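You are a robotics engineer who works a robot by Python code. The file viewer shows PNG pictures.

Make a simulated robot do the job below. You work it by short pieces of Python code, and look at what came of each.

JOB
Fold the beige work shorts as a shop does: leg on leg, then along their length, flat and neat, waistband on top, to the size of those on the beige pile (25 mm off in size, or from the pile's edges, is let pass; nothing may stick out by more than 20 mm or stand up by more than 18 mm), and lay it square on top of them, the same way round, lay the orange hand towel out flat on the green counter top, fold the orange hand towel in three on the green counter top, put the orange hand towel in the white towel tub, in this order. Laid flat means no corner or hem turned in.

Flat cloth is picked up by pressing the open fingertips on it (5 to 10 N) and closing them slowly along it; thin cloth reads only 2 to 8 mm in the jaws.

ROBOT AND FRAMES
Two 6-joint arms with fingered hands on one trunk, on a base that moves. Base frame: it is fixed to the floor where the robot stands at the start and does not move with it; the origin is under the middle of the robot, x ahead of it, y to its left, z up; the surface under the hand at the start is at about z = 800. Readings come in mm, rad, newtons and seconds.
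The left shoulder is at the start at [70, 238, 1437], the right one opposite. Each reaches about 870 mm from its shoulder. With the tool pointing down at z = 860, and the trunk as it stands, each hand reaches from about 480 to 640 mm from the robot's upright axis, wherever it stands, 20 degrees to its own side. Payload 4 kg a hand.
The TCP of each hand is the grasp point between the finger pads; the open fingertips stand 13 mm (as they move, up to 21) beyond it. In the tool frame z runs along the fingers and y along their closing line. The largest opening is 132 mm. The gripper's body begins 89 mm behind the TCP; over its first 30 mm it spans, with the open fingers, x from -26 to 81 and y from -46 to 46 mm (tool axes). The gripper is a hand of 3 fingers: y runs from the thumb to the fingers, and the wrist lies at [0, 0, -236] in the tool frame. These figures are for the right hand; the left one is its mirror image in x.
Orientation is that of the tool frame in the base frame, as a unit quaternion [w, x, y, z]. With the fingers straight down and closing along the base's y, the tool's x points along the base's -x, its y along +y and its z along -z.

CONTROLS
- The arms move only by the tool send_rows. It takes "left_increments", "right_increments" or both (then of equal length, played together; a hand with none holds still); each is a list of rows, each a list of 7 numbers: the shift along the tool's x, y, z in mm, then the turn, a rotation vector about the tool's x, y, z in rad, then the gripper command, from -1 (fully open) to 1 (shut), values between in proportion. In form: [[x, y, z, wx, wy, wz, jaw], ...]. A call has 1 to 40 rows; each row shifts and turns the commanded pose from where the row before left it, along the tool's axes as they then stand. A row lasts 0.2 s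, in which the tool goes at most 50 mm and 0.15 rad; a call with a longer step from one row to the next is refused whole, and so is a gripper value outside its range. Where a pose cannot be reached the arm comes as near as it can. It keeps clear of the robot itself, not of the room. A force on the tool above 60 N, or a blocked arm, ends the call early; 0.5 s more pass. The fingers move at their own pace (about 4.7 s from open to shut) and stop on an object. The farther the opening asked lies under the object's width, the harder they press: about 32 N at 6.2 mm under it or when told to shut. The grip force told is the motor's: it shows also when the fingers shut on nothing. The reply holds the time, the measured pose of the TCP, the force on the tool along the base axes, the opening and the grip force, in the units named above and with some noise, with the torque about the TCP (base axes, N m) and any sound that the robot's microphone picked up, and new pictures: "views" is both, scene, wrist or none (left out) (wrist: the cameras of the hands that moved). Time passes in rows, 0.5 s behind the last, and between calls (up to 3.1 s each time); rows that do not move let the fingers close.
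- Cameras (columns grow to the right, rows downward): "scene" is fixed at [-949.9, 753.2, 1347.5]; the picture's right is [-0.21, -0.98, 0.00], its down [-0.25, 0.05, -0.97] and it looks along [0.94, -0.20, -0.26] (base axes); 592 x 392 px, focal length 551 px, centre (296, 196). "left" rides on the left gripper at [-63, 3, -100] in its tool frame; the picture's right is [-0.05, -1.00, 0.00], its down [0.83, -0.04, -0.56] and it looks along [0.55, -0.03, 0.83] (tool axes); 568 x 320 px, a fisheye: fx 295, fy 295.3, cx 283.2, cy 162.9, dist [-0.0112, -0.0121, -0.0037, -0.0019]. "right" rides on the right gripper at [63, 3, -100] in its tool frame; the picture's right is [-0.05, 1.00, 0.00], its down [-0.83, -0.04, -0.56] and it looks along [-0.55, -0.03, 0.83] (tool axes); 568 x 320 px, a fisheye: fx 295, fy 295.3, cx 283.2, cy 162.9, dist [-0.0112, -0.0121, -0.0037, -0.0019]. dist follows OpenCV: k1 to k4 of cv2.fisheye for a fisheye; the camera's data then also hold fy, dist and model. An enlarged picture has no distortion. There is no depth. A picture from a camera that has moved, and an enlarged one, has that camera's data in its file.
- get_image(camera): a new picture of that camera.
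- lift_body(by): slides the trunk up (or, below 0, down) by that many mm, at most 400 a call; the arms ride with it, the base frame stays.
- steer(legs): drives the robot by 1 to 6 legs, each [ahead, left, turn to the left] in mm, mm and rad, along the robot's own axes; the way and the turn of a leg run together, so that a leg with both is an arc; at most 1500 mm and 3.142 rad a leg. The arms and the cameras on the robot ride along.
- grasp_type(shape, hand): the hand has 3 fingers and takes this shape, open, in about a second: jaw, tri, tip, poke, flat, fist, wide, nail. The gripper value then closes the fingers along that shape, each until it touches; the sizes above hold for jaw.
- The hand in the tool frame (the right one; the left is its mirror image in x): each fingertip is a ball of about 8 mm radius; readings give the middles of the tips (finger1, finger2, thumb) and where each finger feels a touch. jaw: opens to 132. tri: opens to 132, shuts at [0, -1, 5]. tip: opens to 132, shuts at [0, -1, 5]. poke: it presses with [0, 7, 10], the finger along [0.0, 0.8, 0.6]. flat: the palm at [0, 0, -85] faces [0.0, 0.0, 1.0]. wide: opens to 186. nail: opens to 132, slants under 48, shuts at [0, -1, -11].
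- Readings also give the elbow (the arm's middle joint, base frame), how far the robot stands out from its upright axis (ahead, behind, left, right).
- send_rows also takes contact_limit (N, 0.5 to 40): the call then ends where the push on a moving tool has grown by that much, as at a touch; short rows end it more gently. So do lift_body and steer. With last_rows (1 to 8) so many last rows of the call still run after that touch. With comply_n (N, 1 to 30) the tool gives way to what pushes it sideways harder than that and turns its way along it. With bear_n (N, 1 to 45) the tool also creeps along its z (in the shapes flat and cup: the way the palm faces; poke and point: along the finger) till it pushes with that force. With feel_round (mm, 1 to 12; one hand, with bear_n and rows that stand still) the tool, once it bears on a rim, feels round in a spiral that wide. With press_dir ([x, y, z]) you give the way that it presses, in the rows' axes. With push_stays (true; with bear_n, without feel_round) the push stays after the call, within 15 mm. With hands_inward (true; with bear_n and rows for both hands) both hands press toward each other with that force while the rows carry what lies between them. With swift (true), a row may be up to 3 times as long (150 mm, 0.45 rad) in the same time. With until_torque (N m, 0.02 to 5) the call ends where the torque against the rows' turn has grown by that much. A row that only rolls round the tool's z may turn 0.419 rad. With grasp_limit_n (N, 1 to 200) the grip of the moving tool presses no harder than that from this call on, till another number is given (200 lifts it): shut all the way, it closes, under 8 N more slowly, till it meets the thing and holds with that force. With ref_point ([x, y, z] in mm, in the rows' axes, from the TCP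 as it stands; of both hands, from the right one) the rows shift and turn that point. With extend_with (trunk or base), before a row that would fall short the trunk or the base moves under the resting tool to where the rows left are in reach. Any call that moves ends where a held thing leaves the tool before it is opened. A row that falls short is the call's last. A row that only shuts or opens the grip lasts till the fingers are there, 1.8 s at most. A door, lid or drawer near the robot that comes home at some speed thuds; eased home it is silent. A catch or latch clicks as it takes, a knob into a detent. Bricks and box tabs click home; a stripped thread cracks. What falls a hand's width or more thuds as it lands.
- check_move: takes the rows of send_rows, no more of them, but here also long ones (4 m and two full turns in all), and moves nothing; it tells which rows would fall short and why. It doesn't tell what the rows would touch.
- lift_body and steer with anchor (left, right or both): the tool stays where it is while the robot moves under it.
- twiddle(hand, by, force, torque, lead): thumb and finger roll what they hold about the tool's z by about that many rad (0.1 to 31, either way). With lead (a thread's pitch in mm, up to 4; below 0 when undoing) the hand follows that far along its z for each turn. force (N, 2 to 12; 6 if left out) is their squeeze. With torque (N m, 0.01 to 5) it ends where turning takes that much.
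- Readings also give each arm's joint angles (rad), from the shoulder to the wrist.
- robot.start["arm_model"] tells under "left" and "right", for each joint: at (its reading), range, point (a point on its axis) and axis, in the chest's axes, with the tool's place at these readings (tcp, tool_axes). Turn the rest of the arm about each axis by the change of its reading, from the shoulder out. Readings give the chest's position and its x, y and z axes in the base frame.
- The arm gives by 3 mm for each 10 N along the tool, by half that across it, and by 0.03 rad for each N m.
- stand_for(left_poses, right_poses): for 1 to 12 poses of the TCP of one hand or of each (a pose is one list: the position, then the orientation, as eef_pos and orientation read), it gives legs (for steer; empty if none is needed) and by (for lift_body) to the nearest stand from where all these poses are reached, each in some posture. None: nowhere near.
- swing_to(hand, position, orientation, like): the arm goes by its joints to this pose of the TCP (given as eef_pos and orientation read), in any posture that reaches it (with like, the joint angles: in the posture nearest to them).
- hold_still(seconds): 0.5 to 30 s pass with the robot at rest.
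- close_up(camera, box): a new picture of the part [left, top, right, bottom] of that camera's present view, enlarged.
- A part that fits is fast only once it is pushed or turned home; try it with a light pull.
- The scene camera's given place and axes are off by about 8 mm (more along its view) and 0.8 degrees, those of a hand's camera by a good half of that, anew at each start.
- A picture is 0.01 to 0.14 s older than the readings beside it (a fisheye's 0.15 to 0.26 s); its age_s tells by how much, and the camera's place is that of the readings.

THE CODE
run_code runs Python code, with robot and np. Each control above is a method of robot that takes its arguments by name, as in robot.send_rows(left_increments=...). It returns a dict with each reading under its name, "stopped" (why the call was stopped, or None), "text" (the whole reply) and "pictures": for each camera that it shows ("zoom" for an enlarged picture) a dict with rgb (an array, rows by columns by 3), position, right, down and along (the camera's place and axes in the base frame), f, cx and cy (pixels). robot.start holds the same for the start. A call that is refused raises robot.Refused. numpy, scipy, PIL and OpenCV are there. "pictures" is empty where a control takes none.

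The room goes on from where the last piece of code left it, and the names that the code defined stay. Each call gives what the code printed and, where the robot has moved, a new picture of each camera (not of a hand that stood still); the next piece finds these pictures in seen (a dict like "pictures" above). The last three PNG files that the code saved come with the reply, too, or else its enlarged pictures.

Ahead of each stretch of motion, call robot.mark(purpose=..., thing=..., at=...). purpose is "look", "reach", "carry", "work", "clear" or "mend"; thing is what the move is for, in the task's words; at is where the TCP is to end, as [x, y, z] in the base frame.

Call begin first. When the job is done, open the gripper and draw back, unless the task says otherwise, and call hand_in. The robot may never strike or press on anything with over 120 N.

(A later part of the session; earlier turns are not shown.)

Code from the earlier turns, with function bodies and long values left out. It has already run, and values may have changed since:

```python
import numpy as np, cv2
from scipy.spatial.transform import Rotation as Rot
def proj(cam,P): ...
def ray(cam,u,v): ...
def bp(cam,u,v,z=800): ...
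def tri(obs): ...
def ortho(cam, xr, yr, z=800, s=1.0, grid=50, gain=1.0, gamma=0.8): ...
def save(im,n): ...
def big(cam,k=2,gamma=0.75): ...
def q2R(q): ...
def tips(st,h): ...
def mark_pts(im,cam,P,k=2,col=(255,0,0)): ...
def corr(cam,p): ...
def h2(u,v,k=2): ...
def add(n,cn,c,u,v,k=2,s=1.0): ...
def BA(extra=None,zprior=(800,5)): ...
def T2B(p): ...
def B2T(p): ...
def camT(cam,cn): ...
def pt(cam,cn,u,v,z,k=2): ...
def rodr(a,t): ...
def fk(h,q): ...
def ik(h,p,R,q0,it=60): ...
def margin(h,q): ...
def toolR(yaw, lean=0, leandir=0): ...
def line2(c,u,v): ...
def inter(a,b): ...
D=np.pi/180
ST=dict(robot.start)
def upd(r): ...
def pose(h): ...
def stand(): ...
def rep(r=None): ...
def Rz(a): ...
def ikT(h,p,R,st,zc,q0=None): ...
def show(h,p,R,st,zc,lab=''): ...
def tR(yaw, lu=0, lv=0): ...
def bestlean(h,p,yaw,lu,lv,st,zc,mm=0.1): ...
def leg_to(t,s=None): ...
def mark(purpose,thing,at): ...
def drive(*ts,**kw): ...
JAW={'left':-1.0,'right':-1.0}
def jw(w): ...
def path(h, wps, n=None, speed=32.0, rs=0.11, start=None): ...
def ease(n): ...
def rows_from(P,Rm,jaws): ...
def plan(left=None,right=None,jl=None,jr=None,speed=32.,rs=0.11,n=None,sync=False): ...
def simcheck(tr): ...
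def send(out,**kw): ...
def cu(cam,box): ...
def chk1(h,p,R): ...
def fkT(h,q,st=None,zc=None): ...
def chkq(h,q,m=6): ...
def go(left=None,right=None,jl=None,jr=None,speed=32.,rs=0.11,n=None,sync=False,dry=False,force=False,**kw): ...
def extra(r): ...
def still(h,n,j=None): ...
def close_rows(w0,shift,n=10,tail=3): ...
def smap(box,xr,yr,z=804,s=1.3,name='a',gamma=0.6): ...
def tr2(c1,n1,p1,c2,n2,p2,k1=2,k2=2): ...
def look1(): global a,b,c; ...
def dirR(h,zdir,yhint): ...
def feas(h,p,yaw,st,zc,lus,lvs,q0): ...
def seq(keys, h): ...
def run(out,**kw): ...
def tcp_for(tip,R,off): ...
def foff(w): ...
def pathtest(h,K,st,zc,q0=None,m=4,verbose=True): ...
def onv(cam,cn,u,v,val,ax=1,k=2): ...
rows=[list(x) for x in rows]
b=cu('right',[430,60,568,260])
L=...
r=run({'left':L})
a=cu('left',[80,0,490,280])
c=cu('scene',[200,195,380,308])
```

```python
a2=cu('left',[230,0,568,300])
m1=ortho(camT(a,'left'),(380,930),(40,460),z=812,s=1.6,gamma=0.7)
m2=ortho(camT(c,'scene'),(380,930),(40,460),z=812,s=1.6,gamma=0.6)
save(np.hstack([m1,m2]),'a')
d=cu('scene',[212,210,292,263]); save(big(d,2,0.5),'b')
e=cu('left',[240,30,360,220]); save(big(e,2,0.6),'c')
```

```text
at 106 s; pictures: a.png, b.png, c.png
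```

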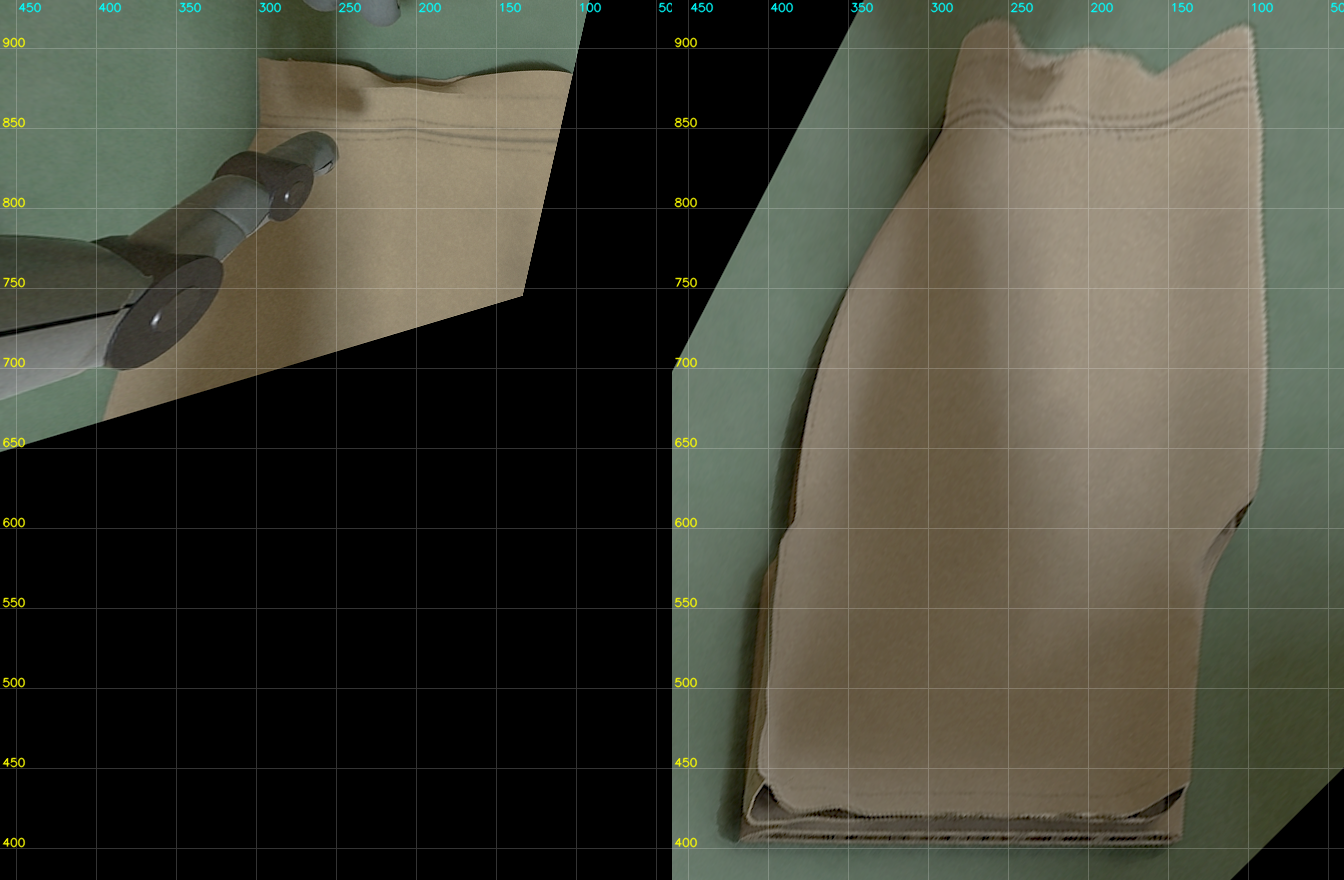

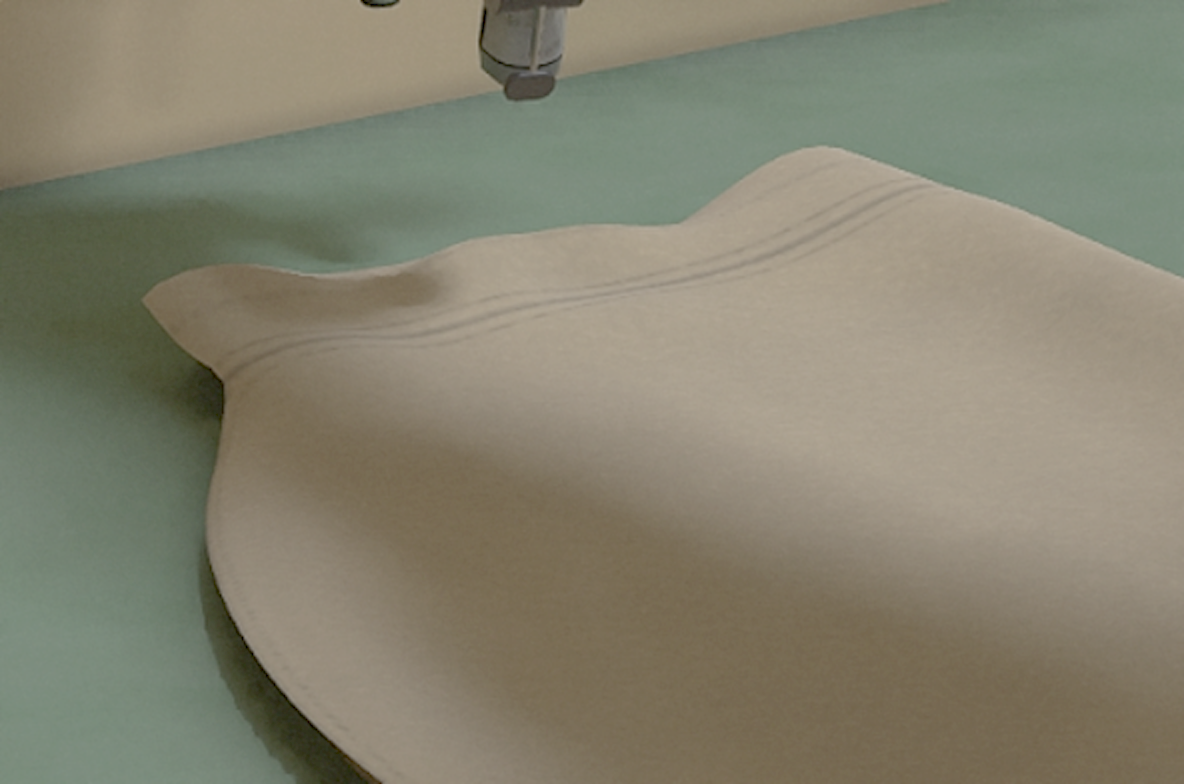

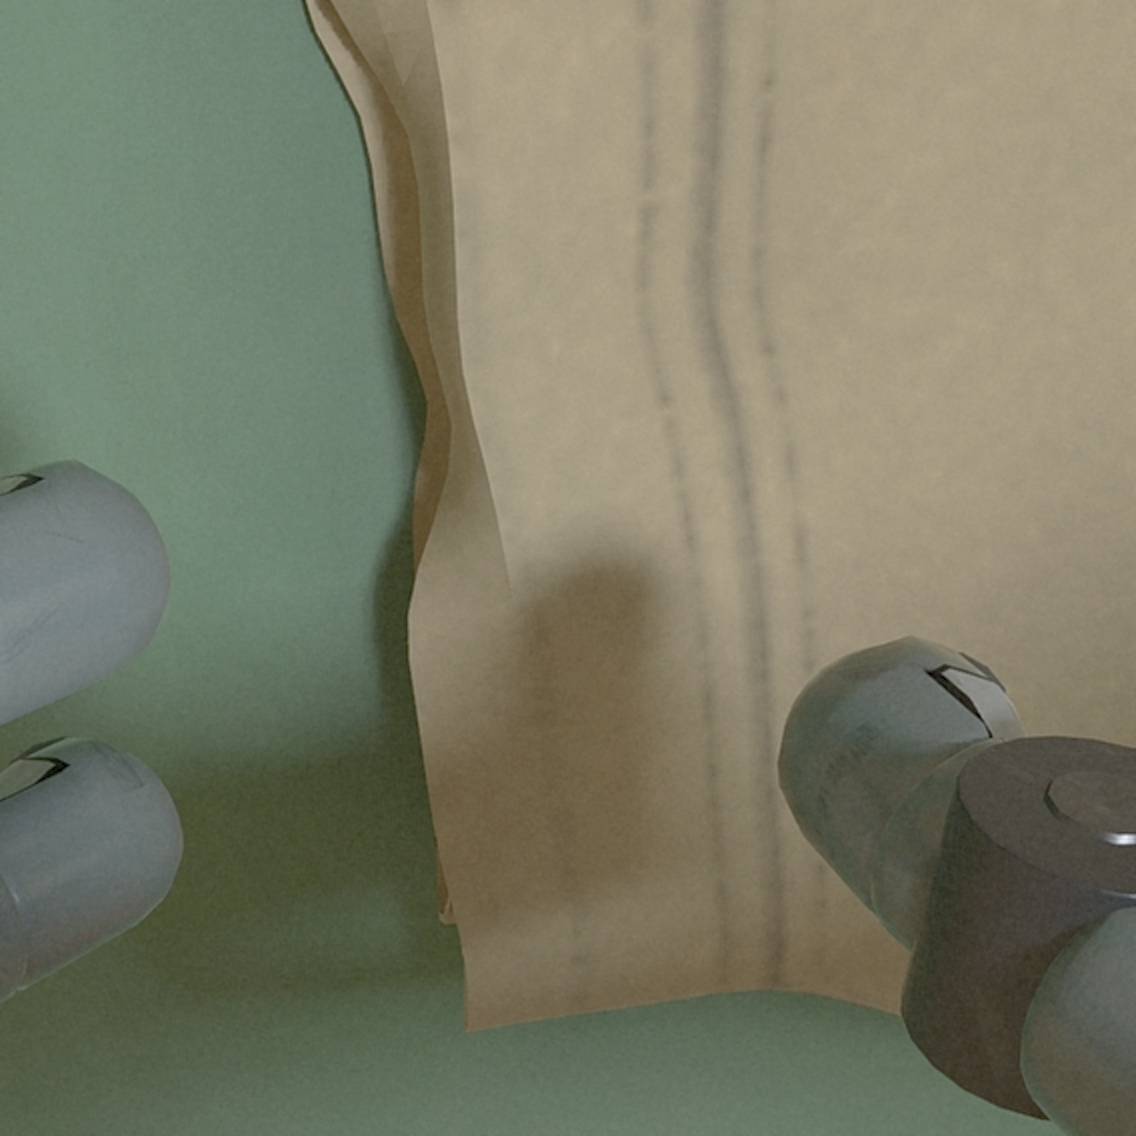

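```python
print('top corner',tr2(e,'left',(468,1030),d,'scene',(143,301)),'seamL',tr2(e,'left',(775,988),d,'scene',(224,378)),'low corner',pt(e,'left',445,922,808))
def LR(h,lam,fw,yaw=0):
    # closing along u, leaning outward by lam about u, then fingers swung toward +u by fw about v
    sg=1 if h=='left' else -1
    return Rot.from_euler('y',-fw*D).as_matrix()@Rot.from_euler('x',-sg*lam*D).as_matrix()@tR(yaw)
print(LR('left',30,20).round(2))
for zc in (1350,1330,1310):
  for lam in (28,32):
    for h,v in (('left',270),('right',108)):
        K1=[([877,v,812],LR(h,lam,-2)),([850,v,860],LR(h,lam,3)),([775,v,935],LR(h,lam,20))]
        K2=[([775,v,935],LR(h,lam,20)),([620,v,1030],LR(h,lam,35)),([500,v,950],LR(h,lam,35)),([375,v,835],LR(h,lam,35))]
        print(zc,lam,h,[float(x) for x in pathtest(h,K1,[295,189,0],zc,verbose=False)],[float(x) for x in pathtest(h,K2,[70,189,0],zc,verbose=False)],[float(x) for x in pathtest(h,K2[1:],[-80,189,0],zc,verbose=False)])
```

```text
top corner (array([890.1, 288.9, 819.7]), 3.2) seamL (array([850.3, 292.9, 814.1]), 3.3) low corner [894.2 283.2 808. ]
[[ 0.17  0.94  0.3 ]
 [ 0.87  0.   -0.5 ]
 [-0.47  0.34 -0.81]]
1350 28 left [22.3, 0.0, 0.68] [59.2, 0.0, 0.8] [8.0, 0.0, 1.33]
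1350 28 right [27.8, 0.0, 0.68] [65.5, 0.0, 0.79] [12.4, 0.0, 1.33]
1350 32 left [0.0, 0.02, 0.63] [16.8, 0.0, 0.74] [0.0, 0.04, 1.3]
1350 32 right [0.0, 0.01, 0.63] [23.1, 0.0, 0.74] [0.0, 0.03, 1.3]
1330 28 left [27.7, 0.0, 0.8] [68.7, 0.0, 0.86] [14.2, 0.0, 1.36]
1330 28 right [33.5, 0.0, 0.8] [75.6, 0.0, 0.86] [18.8, 0.0, 1.36]
1330 32 left [0.0, 0.02, 0.76] [24.0, 0.0, 0.82] [0.0, 0.03, 1.33]
1330 32 right [0.0, 0.01, 0.76] [30.5, 0.0, 0.82] [0.0, 0.03, 1.33]
1310 28 left [33.0, 0.0, 0.89] [79.1, 0.0, 0.92] [20.7, 0.0, 1.39]
1310 28 right [39.1, 0.0, 0.89] [86.3, 0.0, 0.92] [25.3, 0.0, 1.39]
1310 32 left [0.0, 0.01, 0.87] [32.1, 0.0, 0.88] [0.0, 0.02, 1.36]
1310 32 right [1.1, 0.0, 0.87] [39.1, 0.0, 0.88] [0.0, 0.02, 1.36]
at 106 s; pictures: none, as the robot has not moved
```

```python
mark('reach','beige work shorts',[850,272,900])
r=go(left=[([850,275,900],LR('left',34,4))],right=[([828,-135,950],LR('right',34,4))],jl=jw(44),jr=jw(44),speed=35,views='none')
r=drive([295,189,0],anchor='left'); extra(r)
r=upd(robot.lift_body(by=-47,anchor='left')); rep(r); extra(r)
a=cu('left',[60,0,510,300]); b=cu('right',[60,0,510,300])
m1=ortho(camT(a,'left'),(700,950),(40,360),z=812,s=2,gamma=0.7); m2=ortho(camT(b,'right'),(700,950),(40,360),z=812,s=2,gamma=0.8)
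save(np.hstack([m1,m2]),'a')
```

```text
left rows 14 worst err 0.0 min marg 0.21 max dq 0.08 end q [ 0.6   0.41  0.    0.81  0.92 -1.57 -0.32]
right rows 14 worst err 0.0 min marg 0.03 max dq 0.10 end q [ 0.42 -0.06  0.    1.38  0.55 -1.7   0.09]
stopped: None
t 110.3 stand [277.8 -46. ] -0.5 chest z 1382.3
left [850.1 273.6 899.6] y [ 1.   -0.    0.07] z [ 0.06 -0.56 -0.83] w 42.6 gf 0.0 F [ 0.3  0.9 -0.2] q [ 0.56  0.41  0.    0.89  0.94 -1.58 -0.29]
right [ 828.1 -135.4  949.2] y [1.   0.   0.07] z [ 0.06  0.56 -0.83] w 43.5 gf 0.1 F [-0.2 -0.8  0.7] q [ 0.4  -0.05  0.    1.42  0.55 -1.71  0.1 ]
stopped: None
t 116.0 stand [296.4 189.6] -0.3 chest z 1382.3
left [851.5 270.  900. ] y [ 1.   -0.01  0.07] z [ 0.06 -0.56 -0.83] w 42.6 gf 0.1 F [-0.4  0.7 -0.1] q [ 0.39 -0.05  0.    1.27  0.55 -1.58  0.02]
right [846.5 100.2 949.7] y [1.   0.   0.07] z [ 0.05  0.56 -0.83] w 43.5 gf 0.0 F [-0.6 -0.3  0.7] q [ 0.4  -0.05  0.    1.42  0.55 -1.72  0.1 ]
stopped: None
t 117.2 stand [296.4 189.6] -0.3 chest z 1335.1
left [850.9 269.8 900.7] y [ 1.   -0.    0.07] z [ 0.06 -0.56 -0.83] w 42.6 gf 0.0 F [0.3 0.7 0. ] q [ 0.4  -0.05  0.    1.4   0.55 -1.7   0.1 ]
right [846.4  99.9 903.3] y [1.   0.   0.07] z [ 0.06  0.56 -0.83] w 43.5 gf 0.1 F [ 0.  -0.7  1. ] q [ 0.4  -0.05  0.    1.42  0.55 -1.72  0.1 ]
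at 117 s; pictures: scene, right, left, a.png
```

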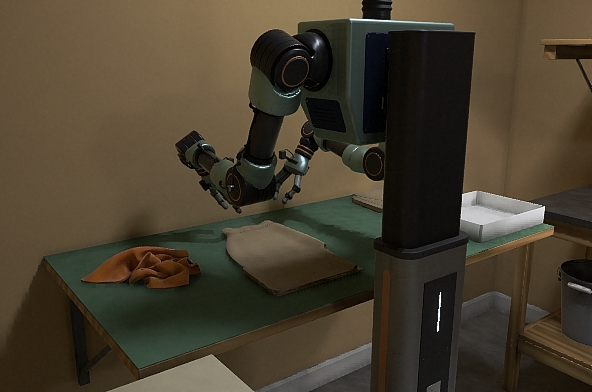

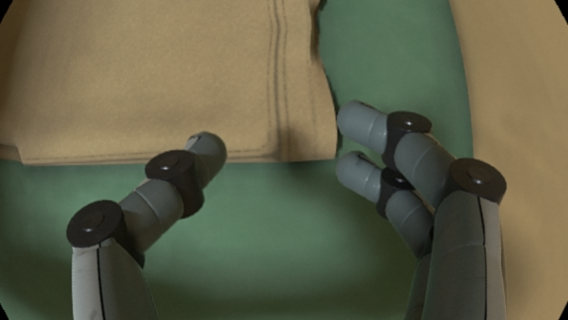

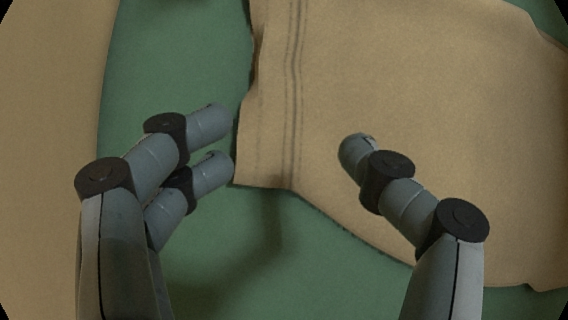

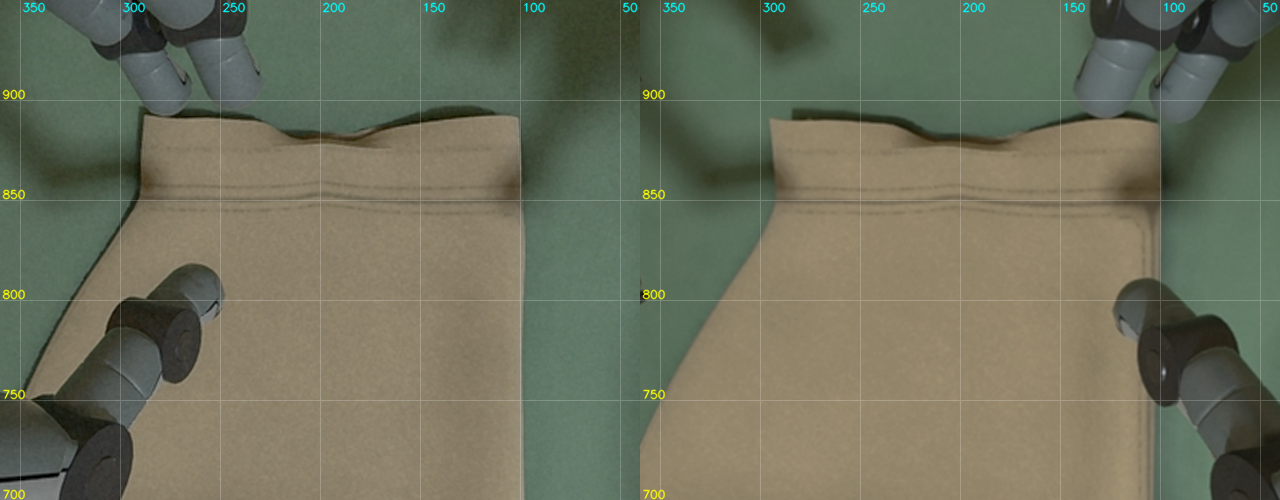

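```python
RL=LR('left',32,0.5); RR=LR('right',32,0.5)
mark('reach','beige work shorts',[877,115,822])
r=go(left=[([877,269,860],RL),([877,269,832],RL)],right=[([876,115,860],RR),([876,115,828],RR)],speed=16,views='none')
def trow(h,dT,j,R=None):
    R=pose(h)[1] if R is None else R
    return [*map(float,R.T@np.array(dT,float)),0,0,0,j]
def press(h,down=5,f=7,n=4):
    R=pose(h)[1]; pd=[float(x) for x in R.T@np.array([0,0,-1.])]
    rows=[trow(h,[0,0,-down*0.6],JAW[h]),trow(h,[0,0,-down*0.4],JAW[h])]+still(h,n)
    r=send({h:rows},bear_n=f,press_dir=pd); rep(r); extra(r); return r
def pinch(h,shift,dz=3.,f=7,n=11):
    R=pose(h)[1]; pd=[float(x) for x in R.T@np.array([0,0,-1.])]; w0=(1-JAW[h])*66
    d=np.array([shift[0],shift[1],-dz])/n
    rows=[trow(h,d,jw(w0*(1-(i+1)/n))) for i in range(n)]+still(h,3,1.0)
    r=send({h:rows},bear_n=f,press_dir=pd); rep(r); extra(r); print(ST[h+'_fingertips']); return r
r=press('right',6)
b=cu('right',[150,40,420,220]); save(big(b,2,0.7),'a')
a=cu('left',[150,40,420,220]); save(big(a,2,0.7),'b')
```

```text
left rows 9 worst err 0.0 min marg 0.09 max dq 0.09 end q [ 0.57 -0.05  0.    0.93  0.51 -1.49 -0.01]
right rows 9 worst err 0.0 min marg 0.07 max dq 0.10 end q [ 0.58 -0.08  0.    0.9   0.49 -1.47 -0.01]
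stopped: None
t 120.2 stand [296.4 189.6] -0.3 chest z 1335.7
left [877.9 269.5 831.1] y [1. 0. 0.] z [ 0.   -0.53 -0.85] w 42.6 gf 0.0 F [ 0.1  0.6 -0.1] q [ 0.55 -0.05  0.    0.97  0.52 -1.5   0.  ]
right [876.3 116.  828.2] y [ 1.   -0.    0.01] z [ 0.01  0.53 -0.85] w 43.5 gf 0.1 F [-0.2 -0.7  1. ] q [ 0.55 -0.08  0.    0.96  0.49 -1.48 -0.  ]
stopped: None
t 121.8 stand [296.4 189.6] -0.3 chest z 1335.8
left [877.5 269.8 831.3] y [1. 0. 0.] z [ 0.   -0.53 -0.85] w 42.6 gf 0.0 F [-0.1  0.5  0. ] q [ 0.55 -0.05  0.    0.97  0.52 -1.5  -0.  ]
right [876.8 116.5 819.8] y [ 1.   -0.    0.02] z [ 0.01  0.53 -0.85] w 43.5 gf 0.0 F [-0.5 -0.4  7.1] q [ 0.56 -0.08  0.    0.91  0.49 -1.45 -0.02]
  >> left_mean force: [-0.19, 0.49, -0.1]
  >> right_mean force: [-0.45, -0.46, 3.92]
  >> right_touch: [-, [-16.1, 29.4, 14.2], -]
at 122 s; pictures: scene, right, left, a.png, b.png
```

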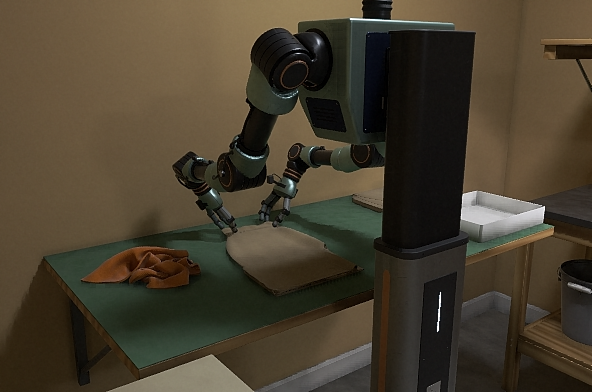

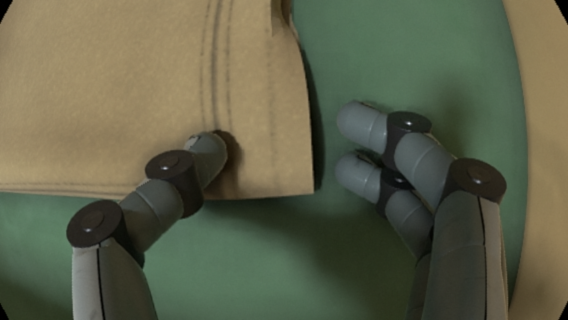

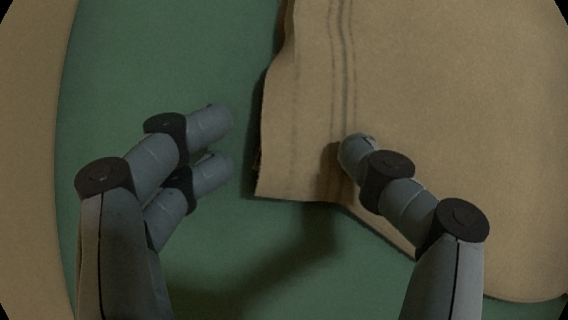

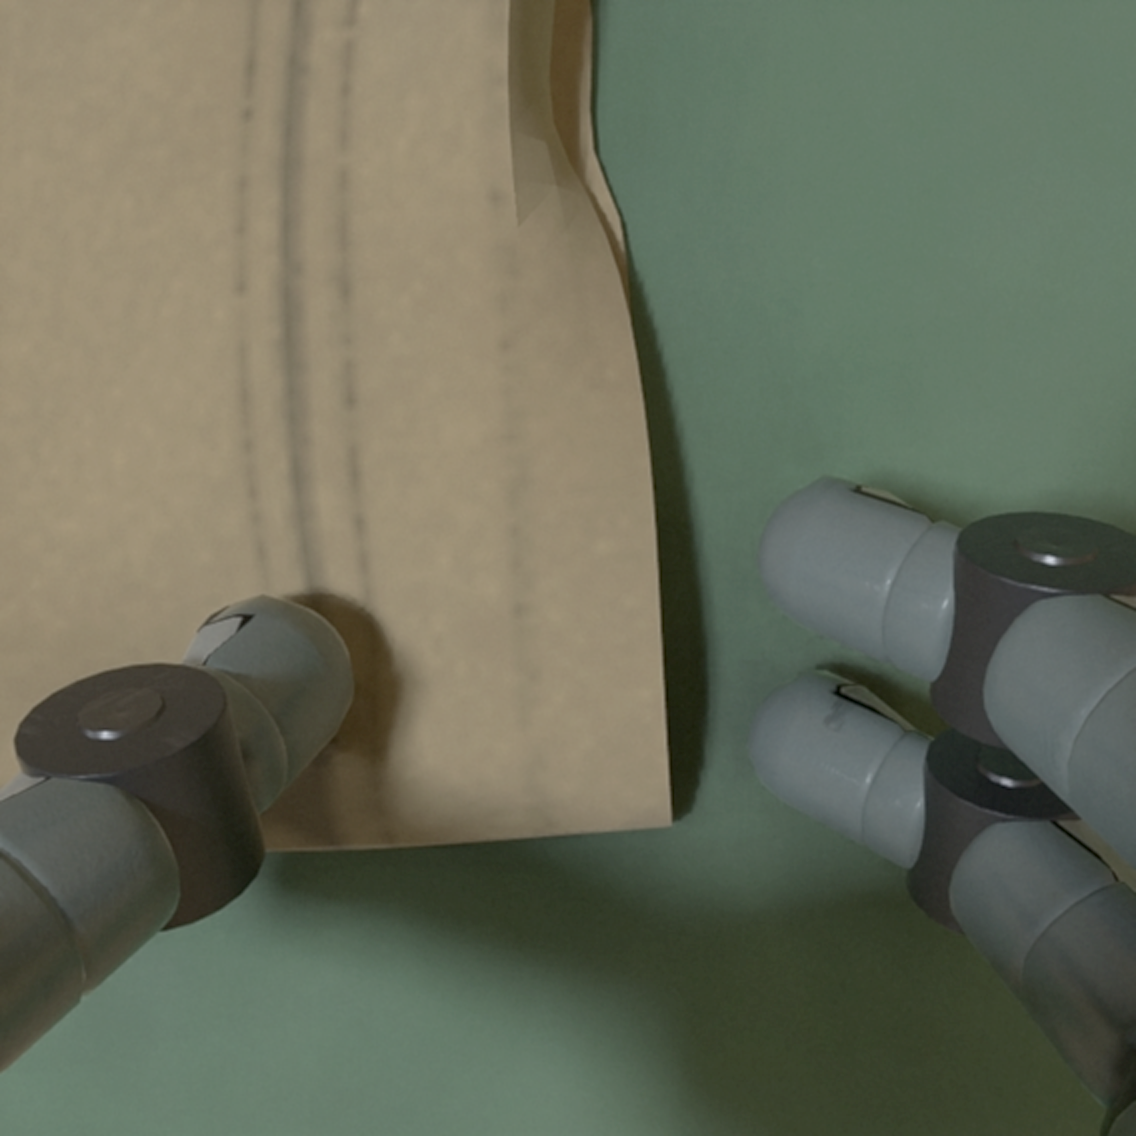

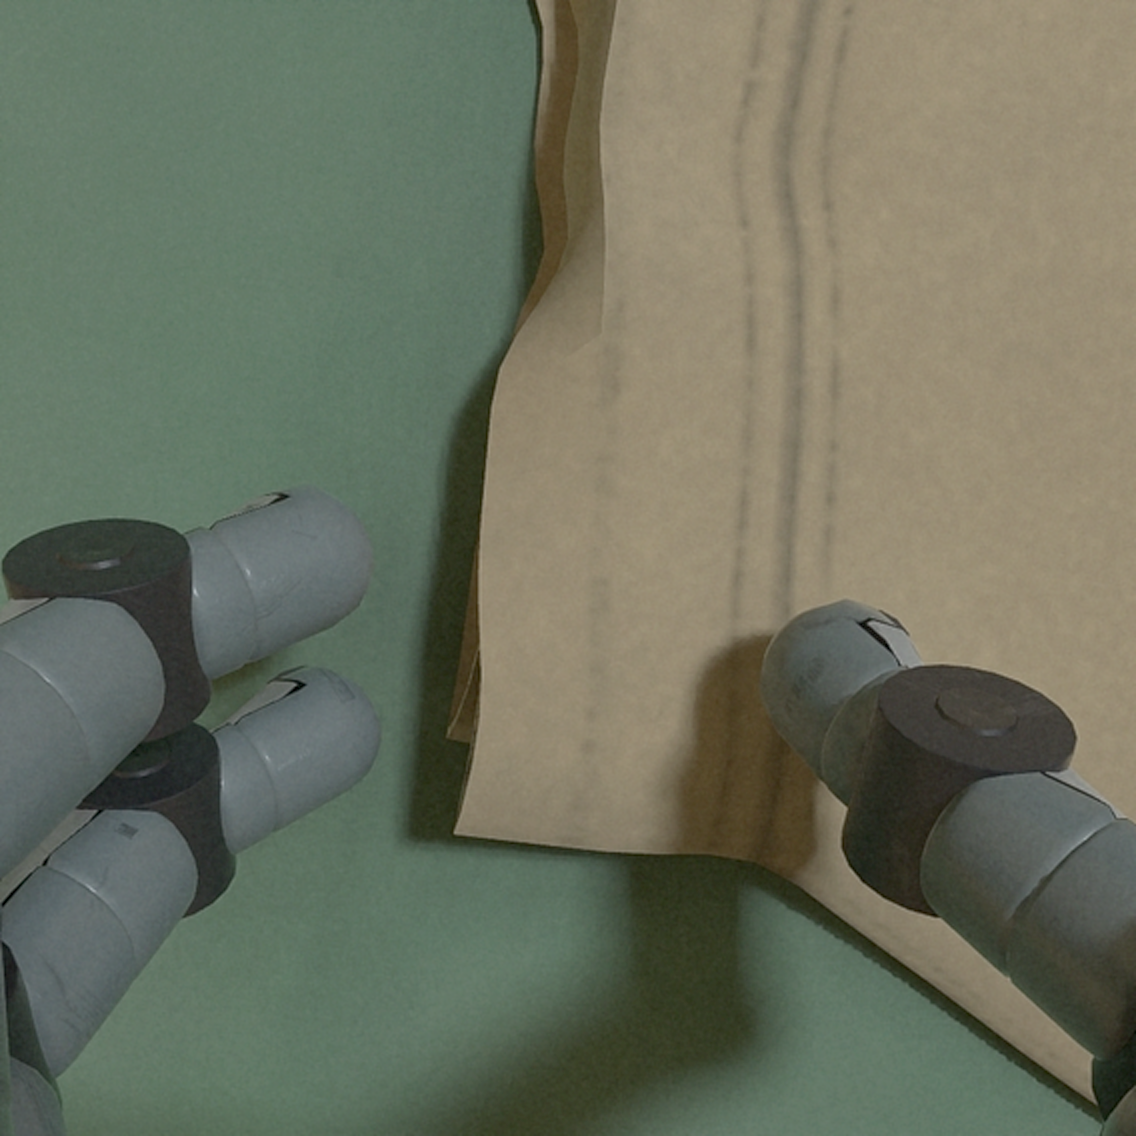

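```python
print('low corner',pt(a,'left',448,738,808),pt(a,'left',448,738,804),'top',pt(a,'left',455,834,818))
mark('work','beige work shorts',[855,116,818])
p,R=pose('right'); Rn=Rot.from_euler('y',-2.2*D).as_matrix()@R
rows=rows_from([p,p+[0,0,-1.2]],[R,Rn],[JAW['right']])
pd=[float(x) for x in Rn.T@np.array([0,0,-1.])]; n=11
rows+=[trow('right',np.array([-22,0,-2.5])/n,jw(44*(1-(i+1)/n)),Rn) for i in range(n)]+still('right',3,1.0)
r=send({'right':rows},bear_n=7,press_dir=pd); rep(r); extra(r); print(ST['right_fingertips'])
b=cu('right',[150,40,420,220]); save(big(b,2,0.7),'a')
a=cu('left',[150,40,420,220]); save(big(a,2,0.7),'b')
c=cu('scene',[212,205,312,271]); save(big(c,2,0.5),'c')
```

```text
low corner [893.4 276.7 808. ] [893.8 276.9 804. ] top [891.2 288.  818. ]
stopped: None
t 125.3 stand [296.4 189.6] -0.3 chest z 1335.7
left [877.5 270.3 831.4] y [1. 0. 0.] z [ 0.   -0.53 -0.85] w 42.6 gf 0.1 F [-0.   0.4 -0.4] q [ 0.55 -0.05  0.    0.97  0.52 -1.5  -0.  ]
right [856.8 115.3 818.1] y [ 1.   -0.    0.06] z [ 0.05  0.53 -0.85] w 6.4 gf 32.1 F [ 2.1 -1.   6.7] q [ 0.44 -0.09  0.    1.1   0.48 -1.48 -0.02]
  >> left_mean force: [-0.11, 0.64, -0.05]
  >> right_mean force: [2.4, -0.08, 7.51]
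  >> right_touch: [-, [-16.5, 6.2, 12.0], -]
[[11.9, 0.5, 1.3], [-12.3, 8.6, 2.2], [-0.4, -1.1, -0.4]]
at 125 s; pictures: scene, right, a.png, b.png, c.png
```

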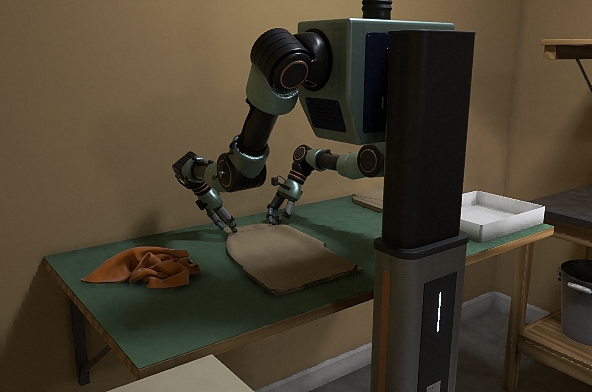

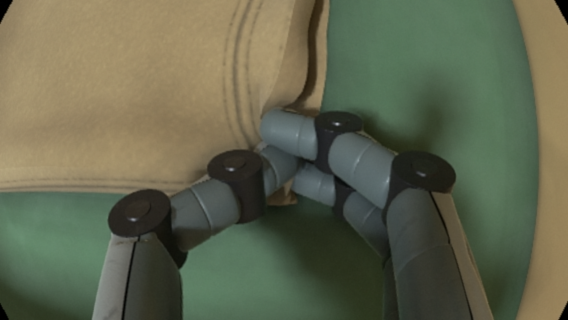

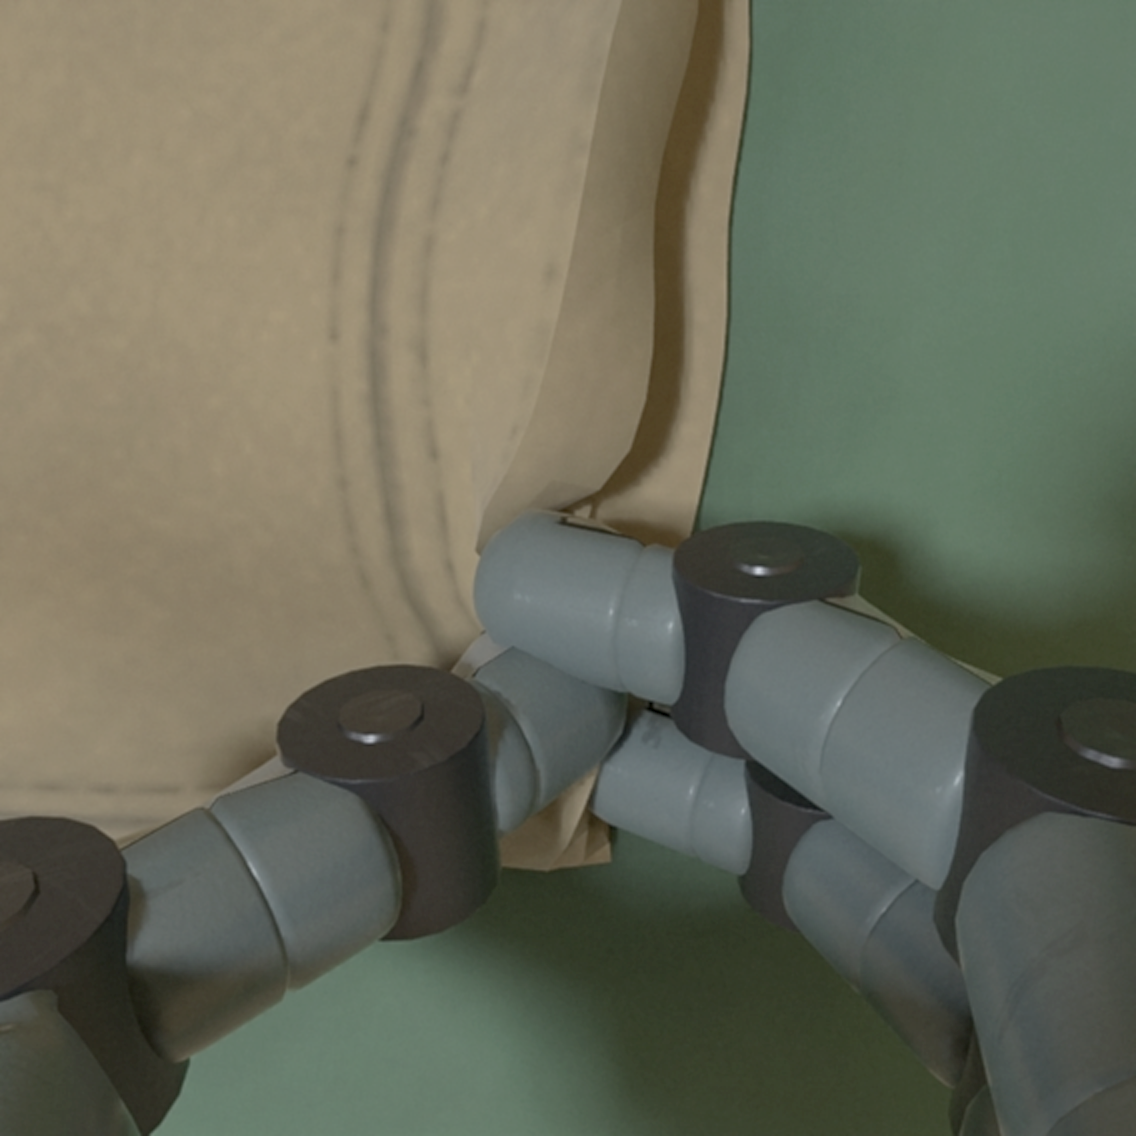

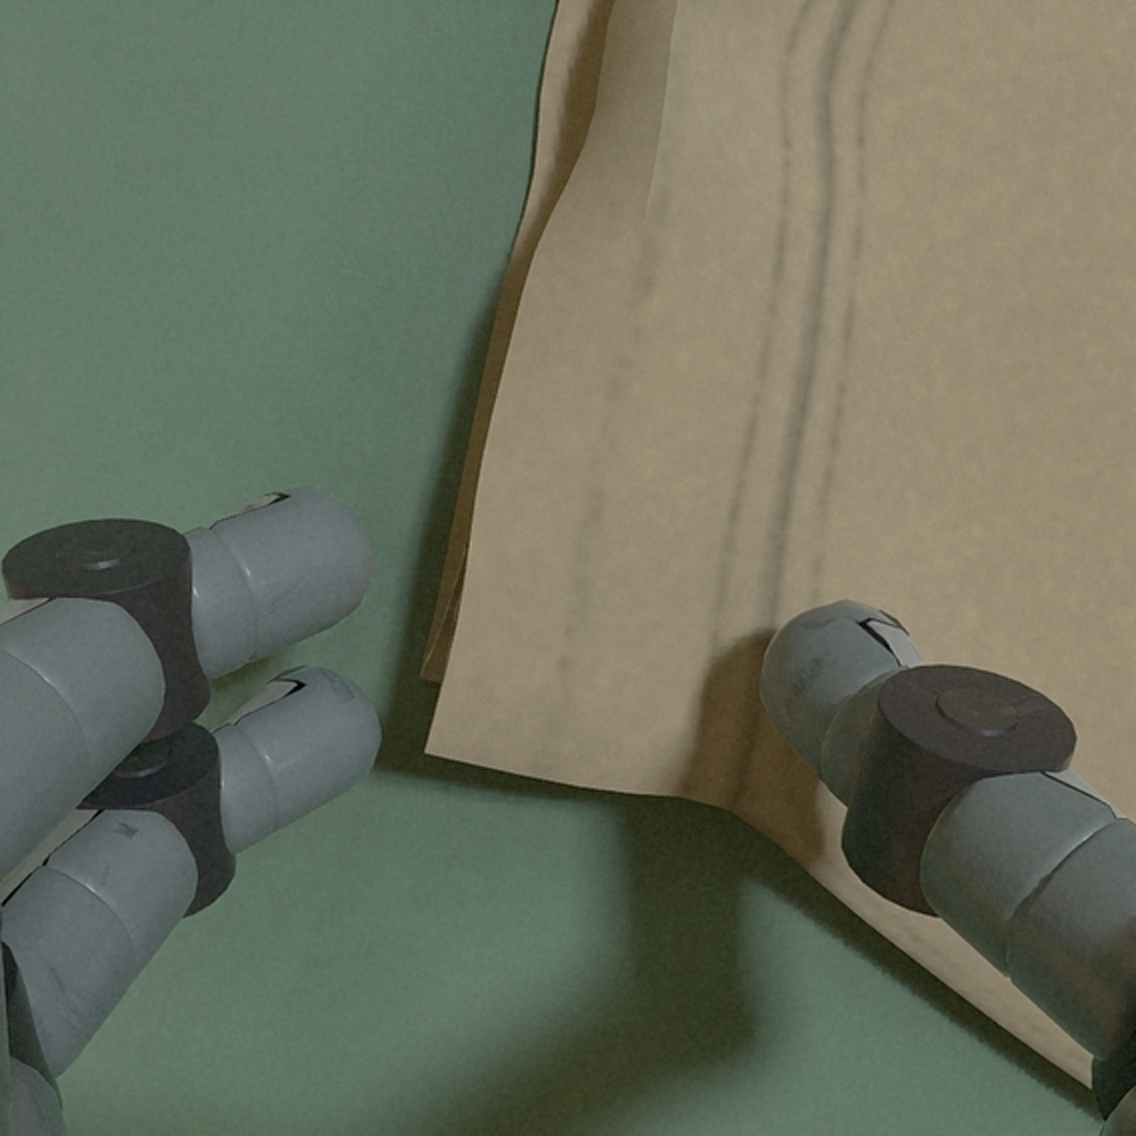

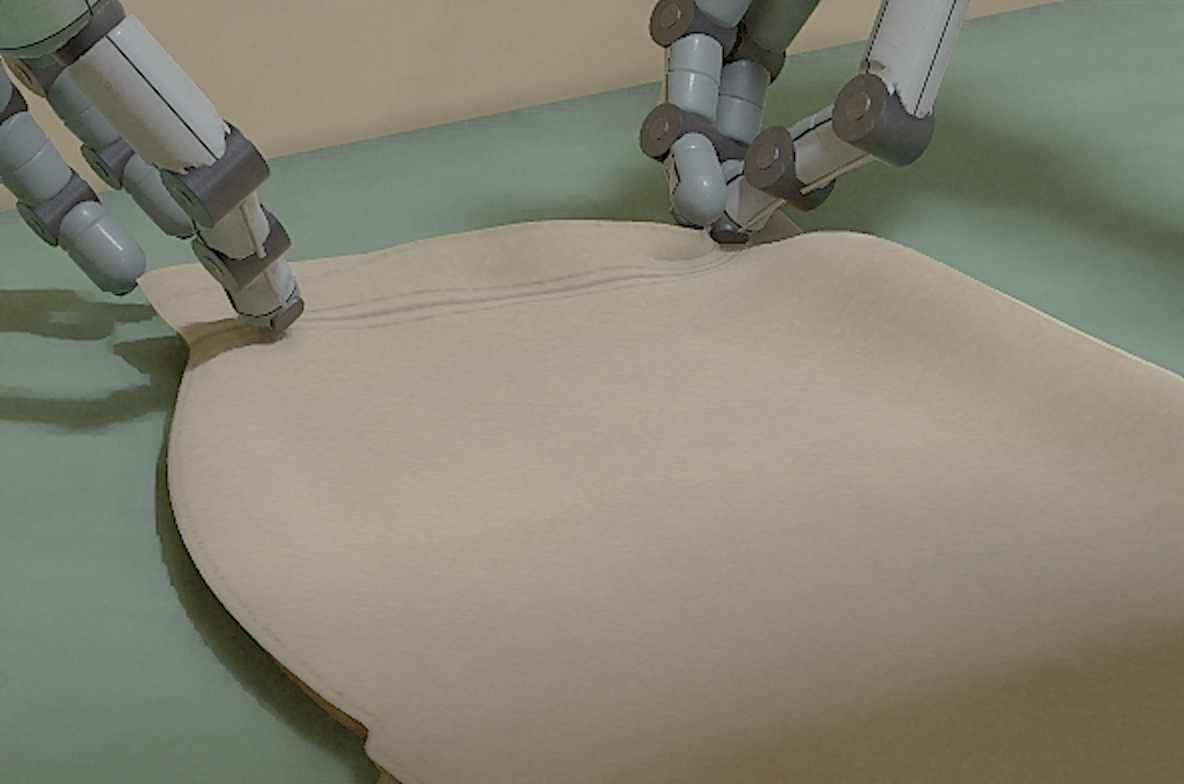

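```python
mark('work','beige work shorts',[852,117,850])
r=go(right=[([852,117,850],None)],speed=8,views='wrist')
b=cu('right',[150,0,420,260]); save(big(b,2,0.7),'a')
a=cu('left',[120,0,420,220]); save(big(a,2,0.7),'b')
c=cu('scene',[212,200,312,266]); save(big(c,2,0.5),'c')
```

```text
right rows 6 worst err 0.0 min marg 0.05 max dq 0.04 end q [ 0.43 -0.1   0.    1.2   0.47 -1.56  0.03]
stopped: None
t 126.8 stand [296.4 189.6] -0.3 chest z 1335.7
left [877.6 270.2 831.3] y [ 1.   -0.    0.01] z [ 0.   -0.53 -0.85] w 42.6 gf 0.0 F [ 0.2  0.6 -0.1] q [ 0.55 -0.05  0.    0.97  0.52 -1.5   0.  ]
right [849.6 117.3 846.4] y [ 1.   -0.    0.05] z [ 0.04  0.53 -0.85] w 2.6 gf 14.4 F [-0.3 -0.5  1. ] q [ 0.41 -0.1   0.    1.23  0.47 -1.57  0.04]
at 127 s; pictures: scene, right, a.png, b.png, c.png
```

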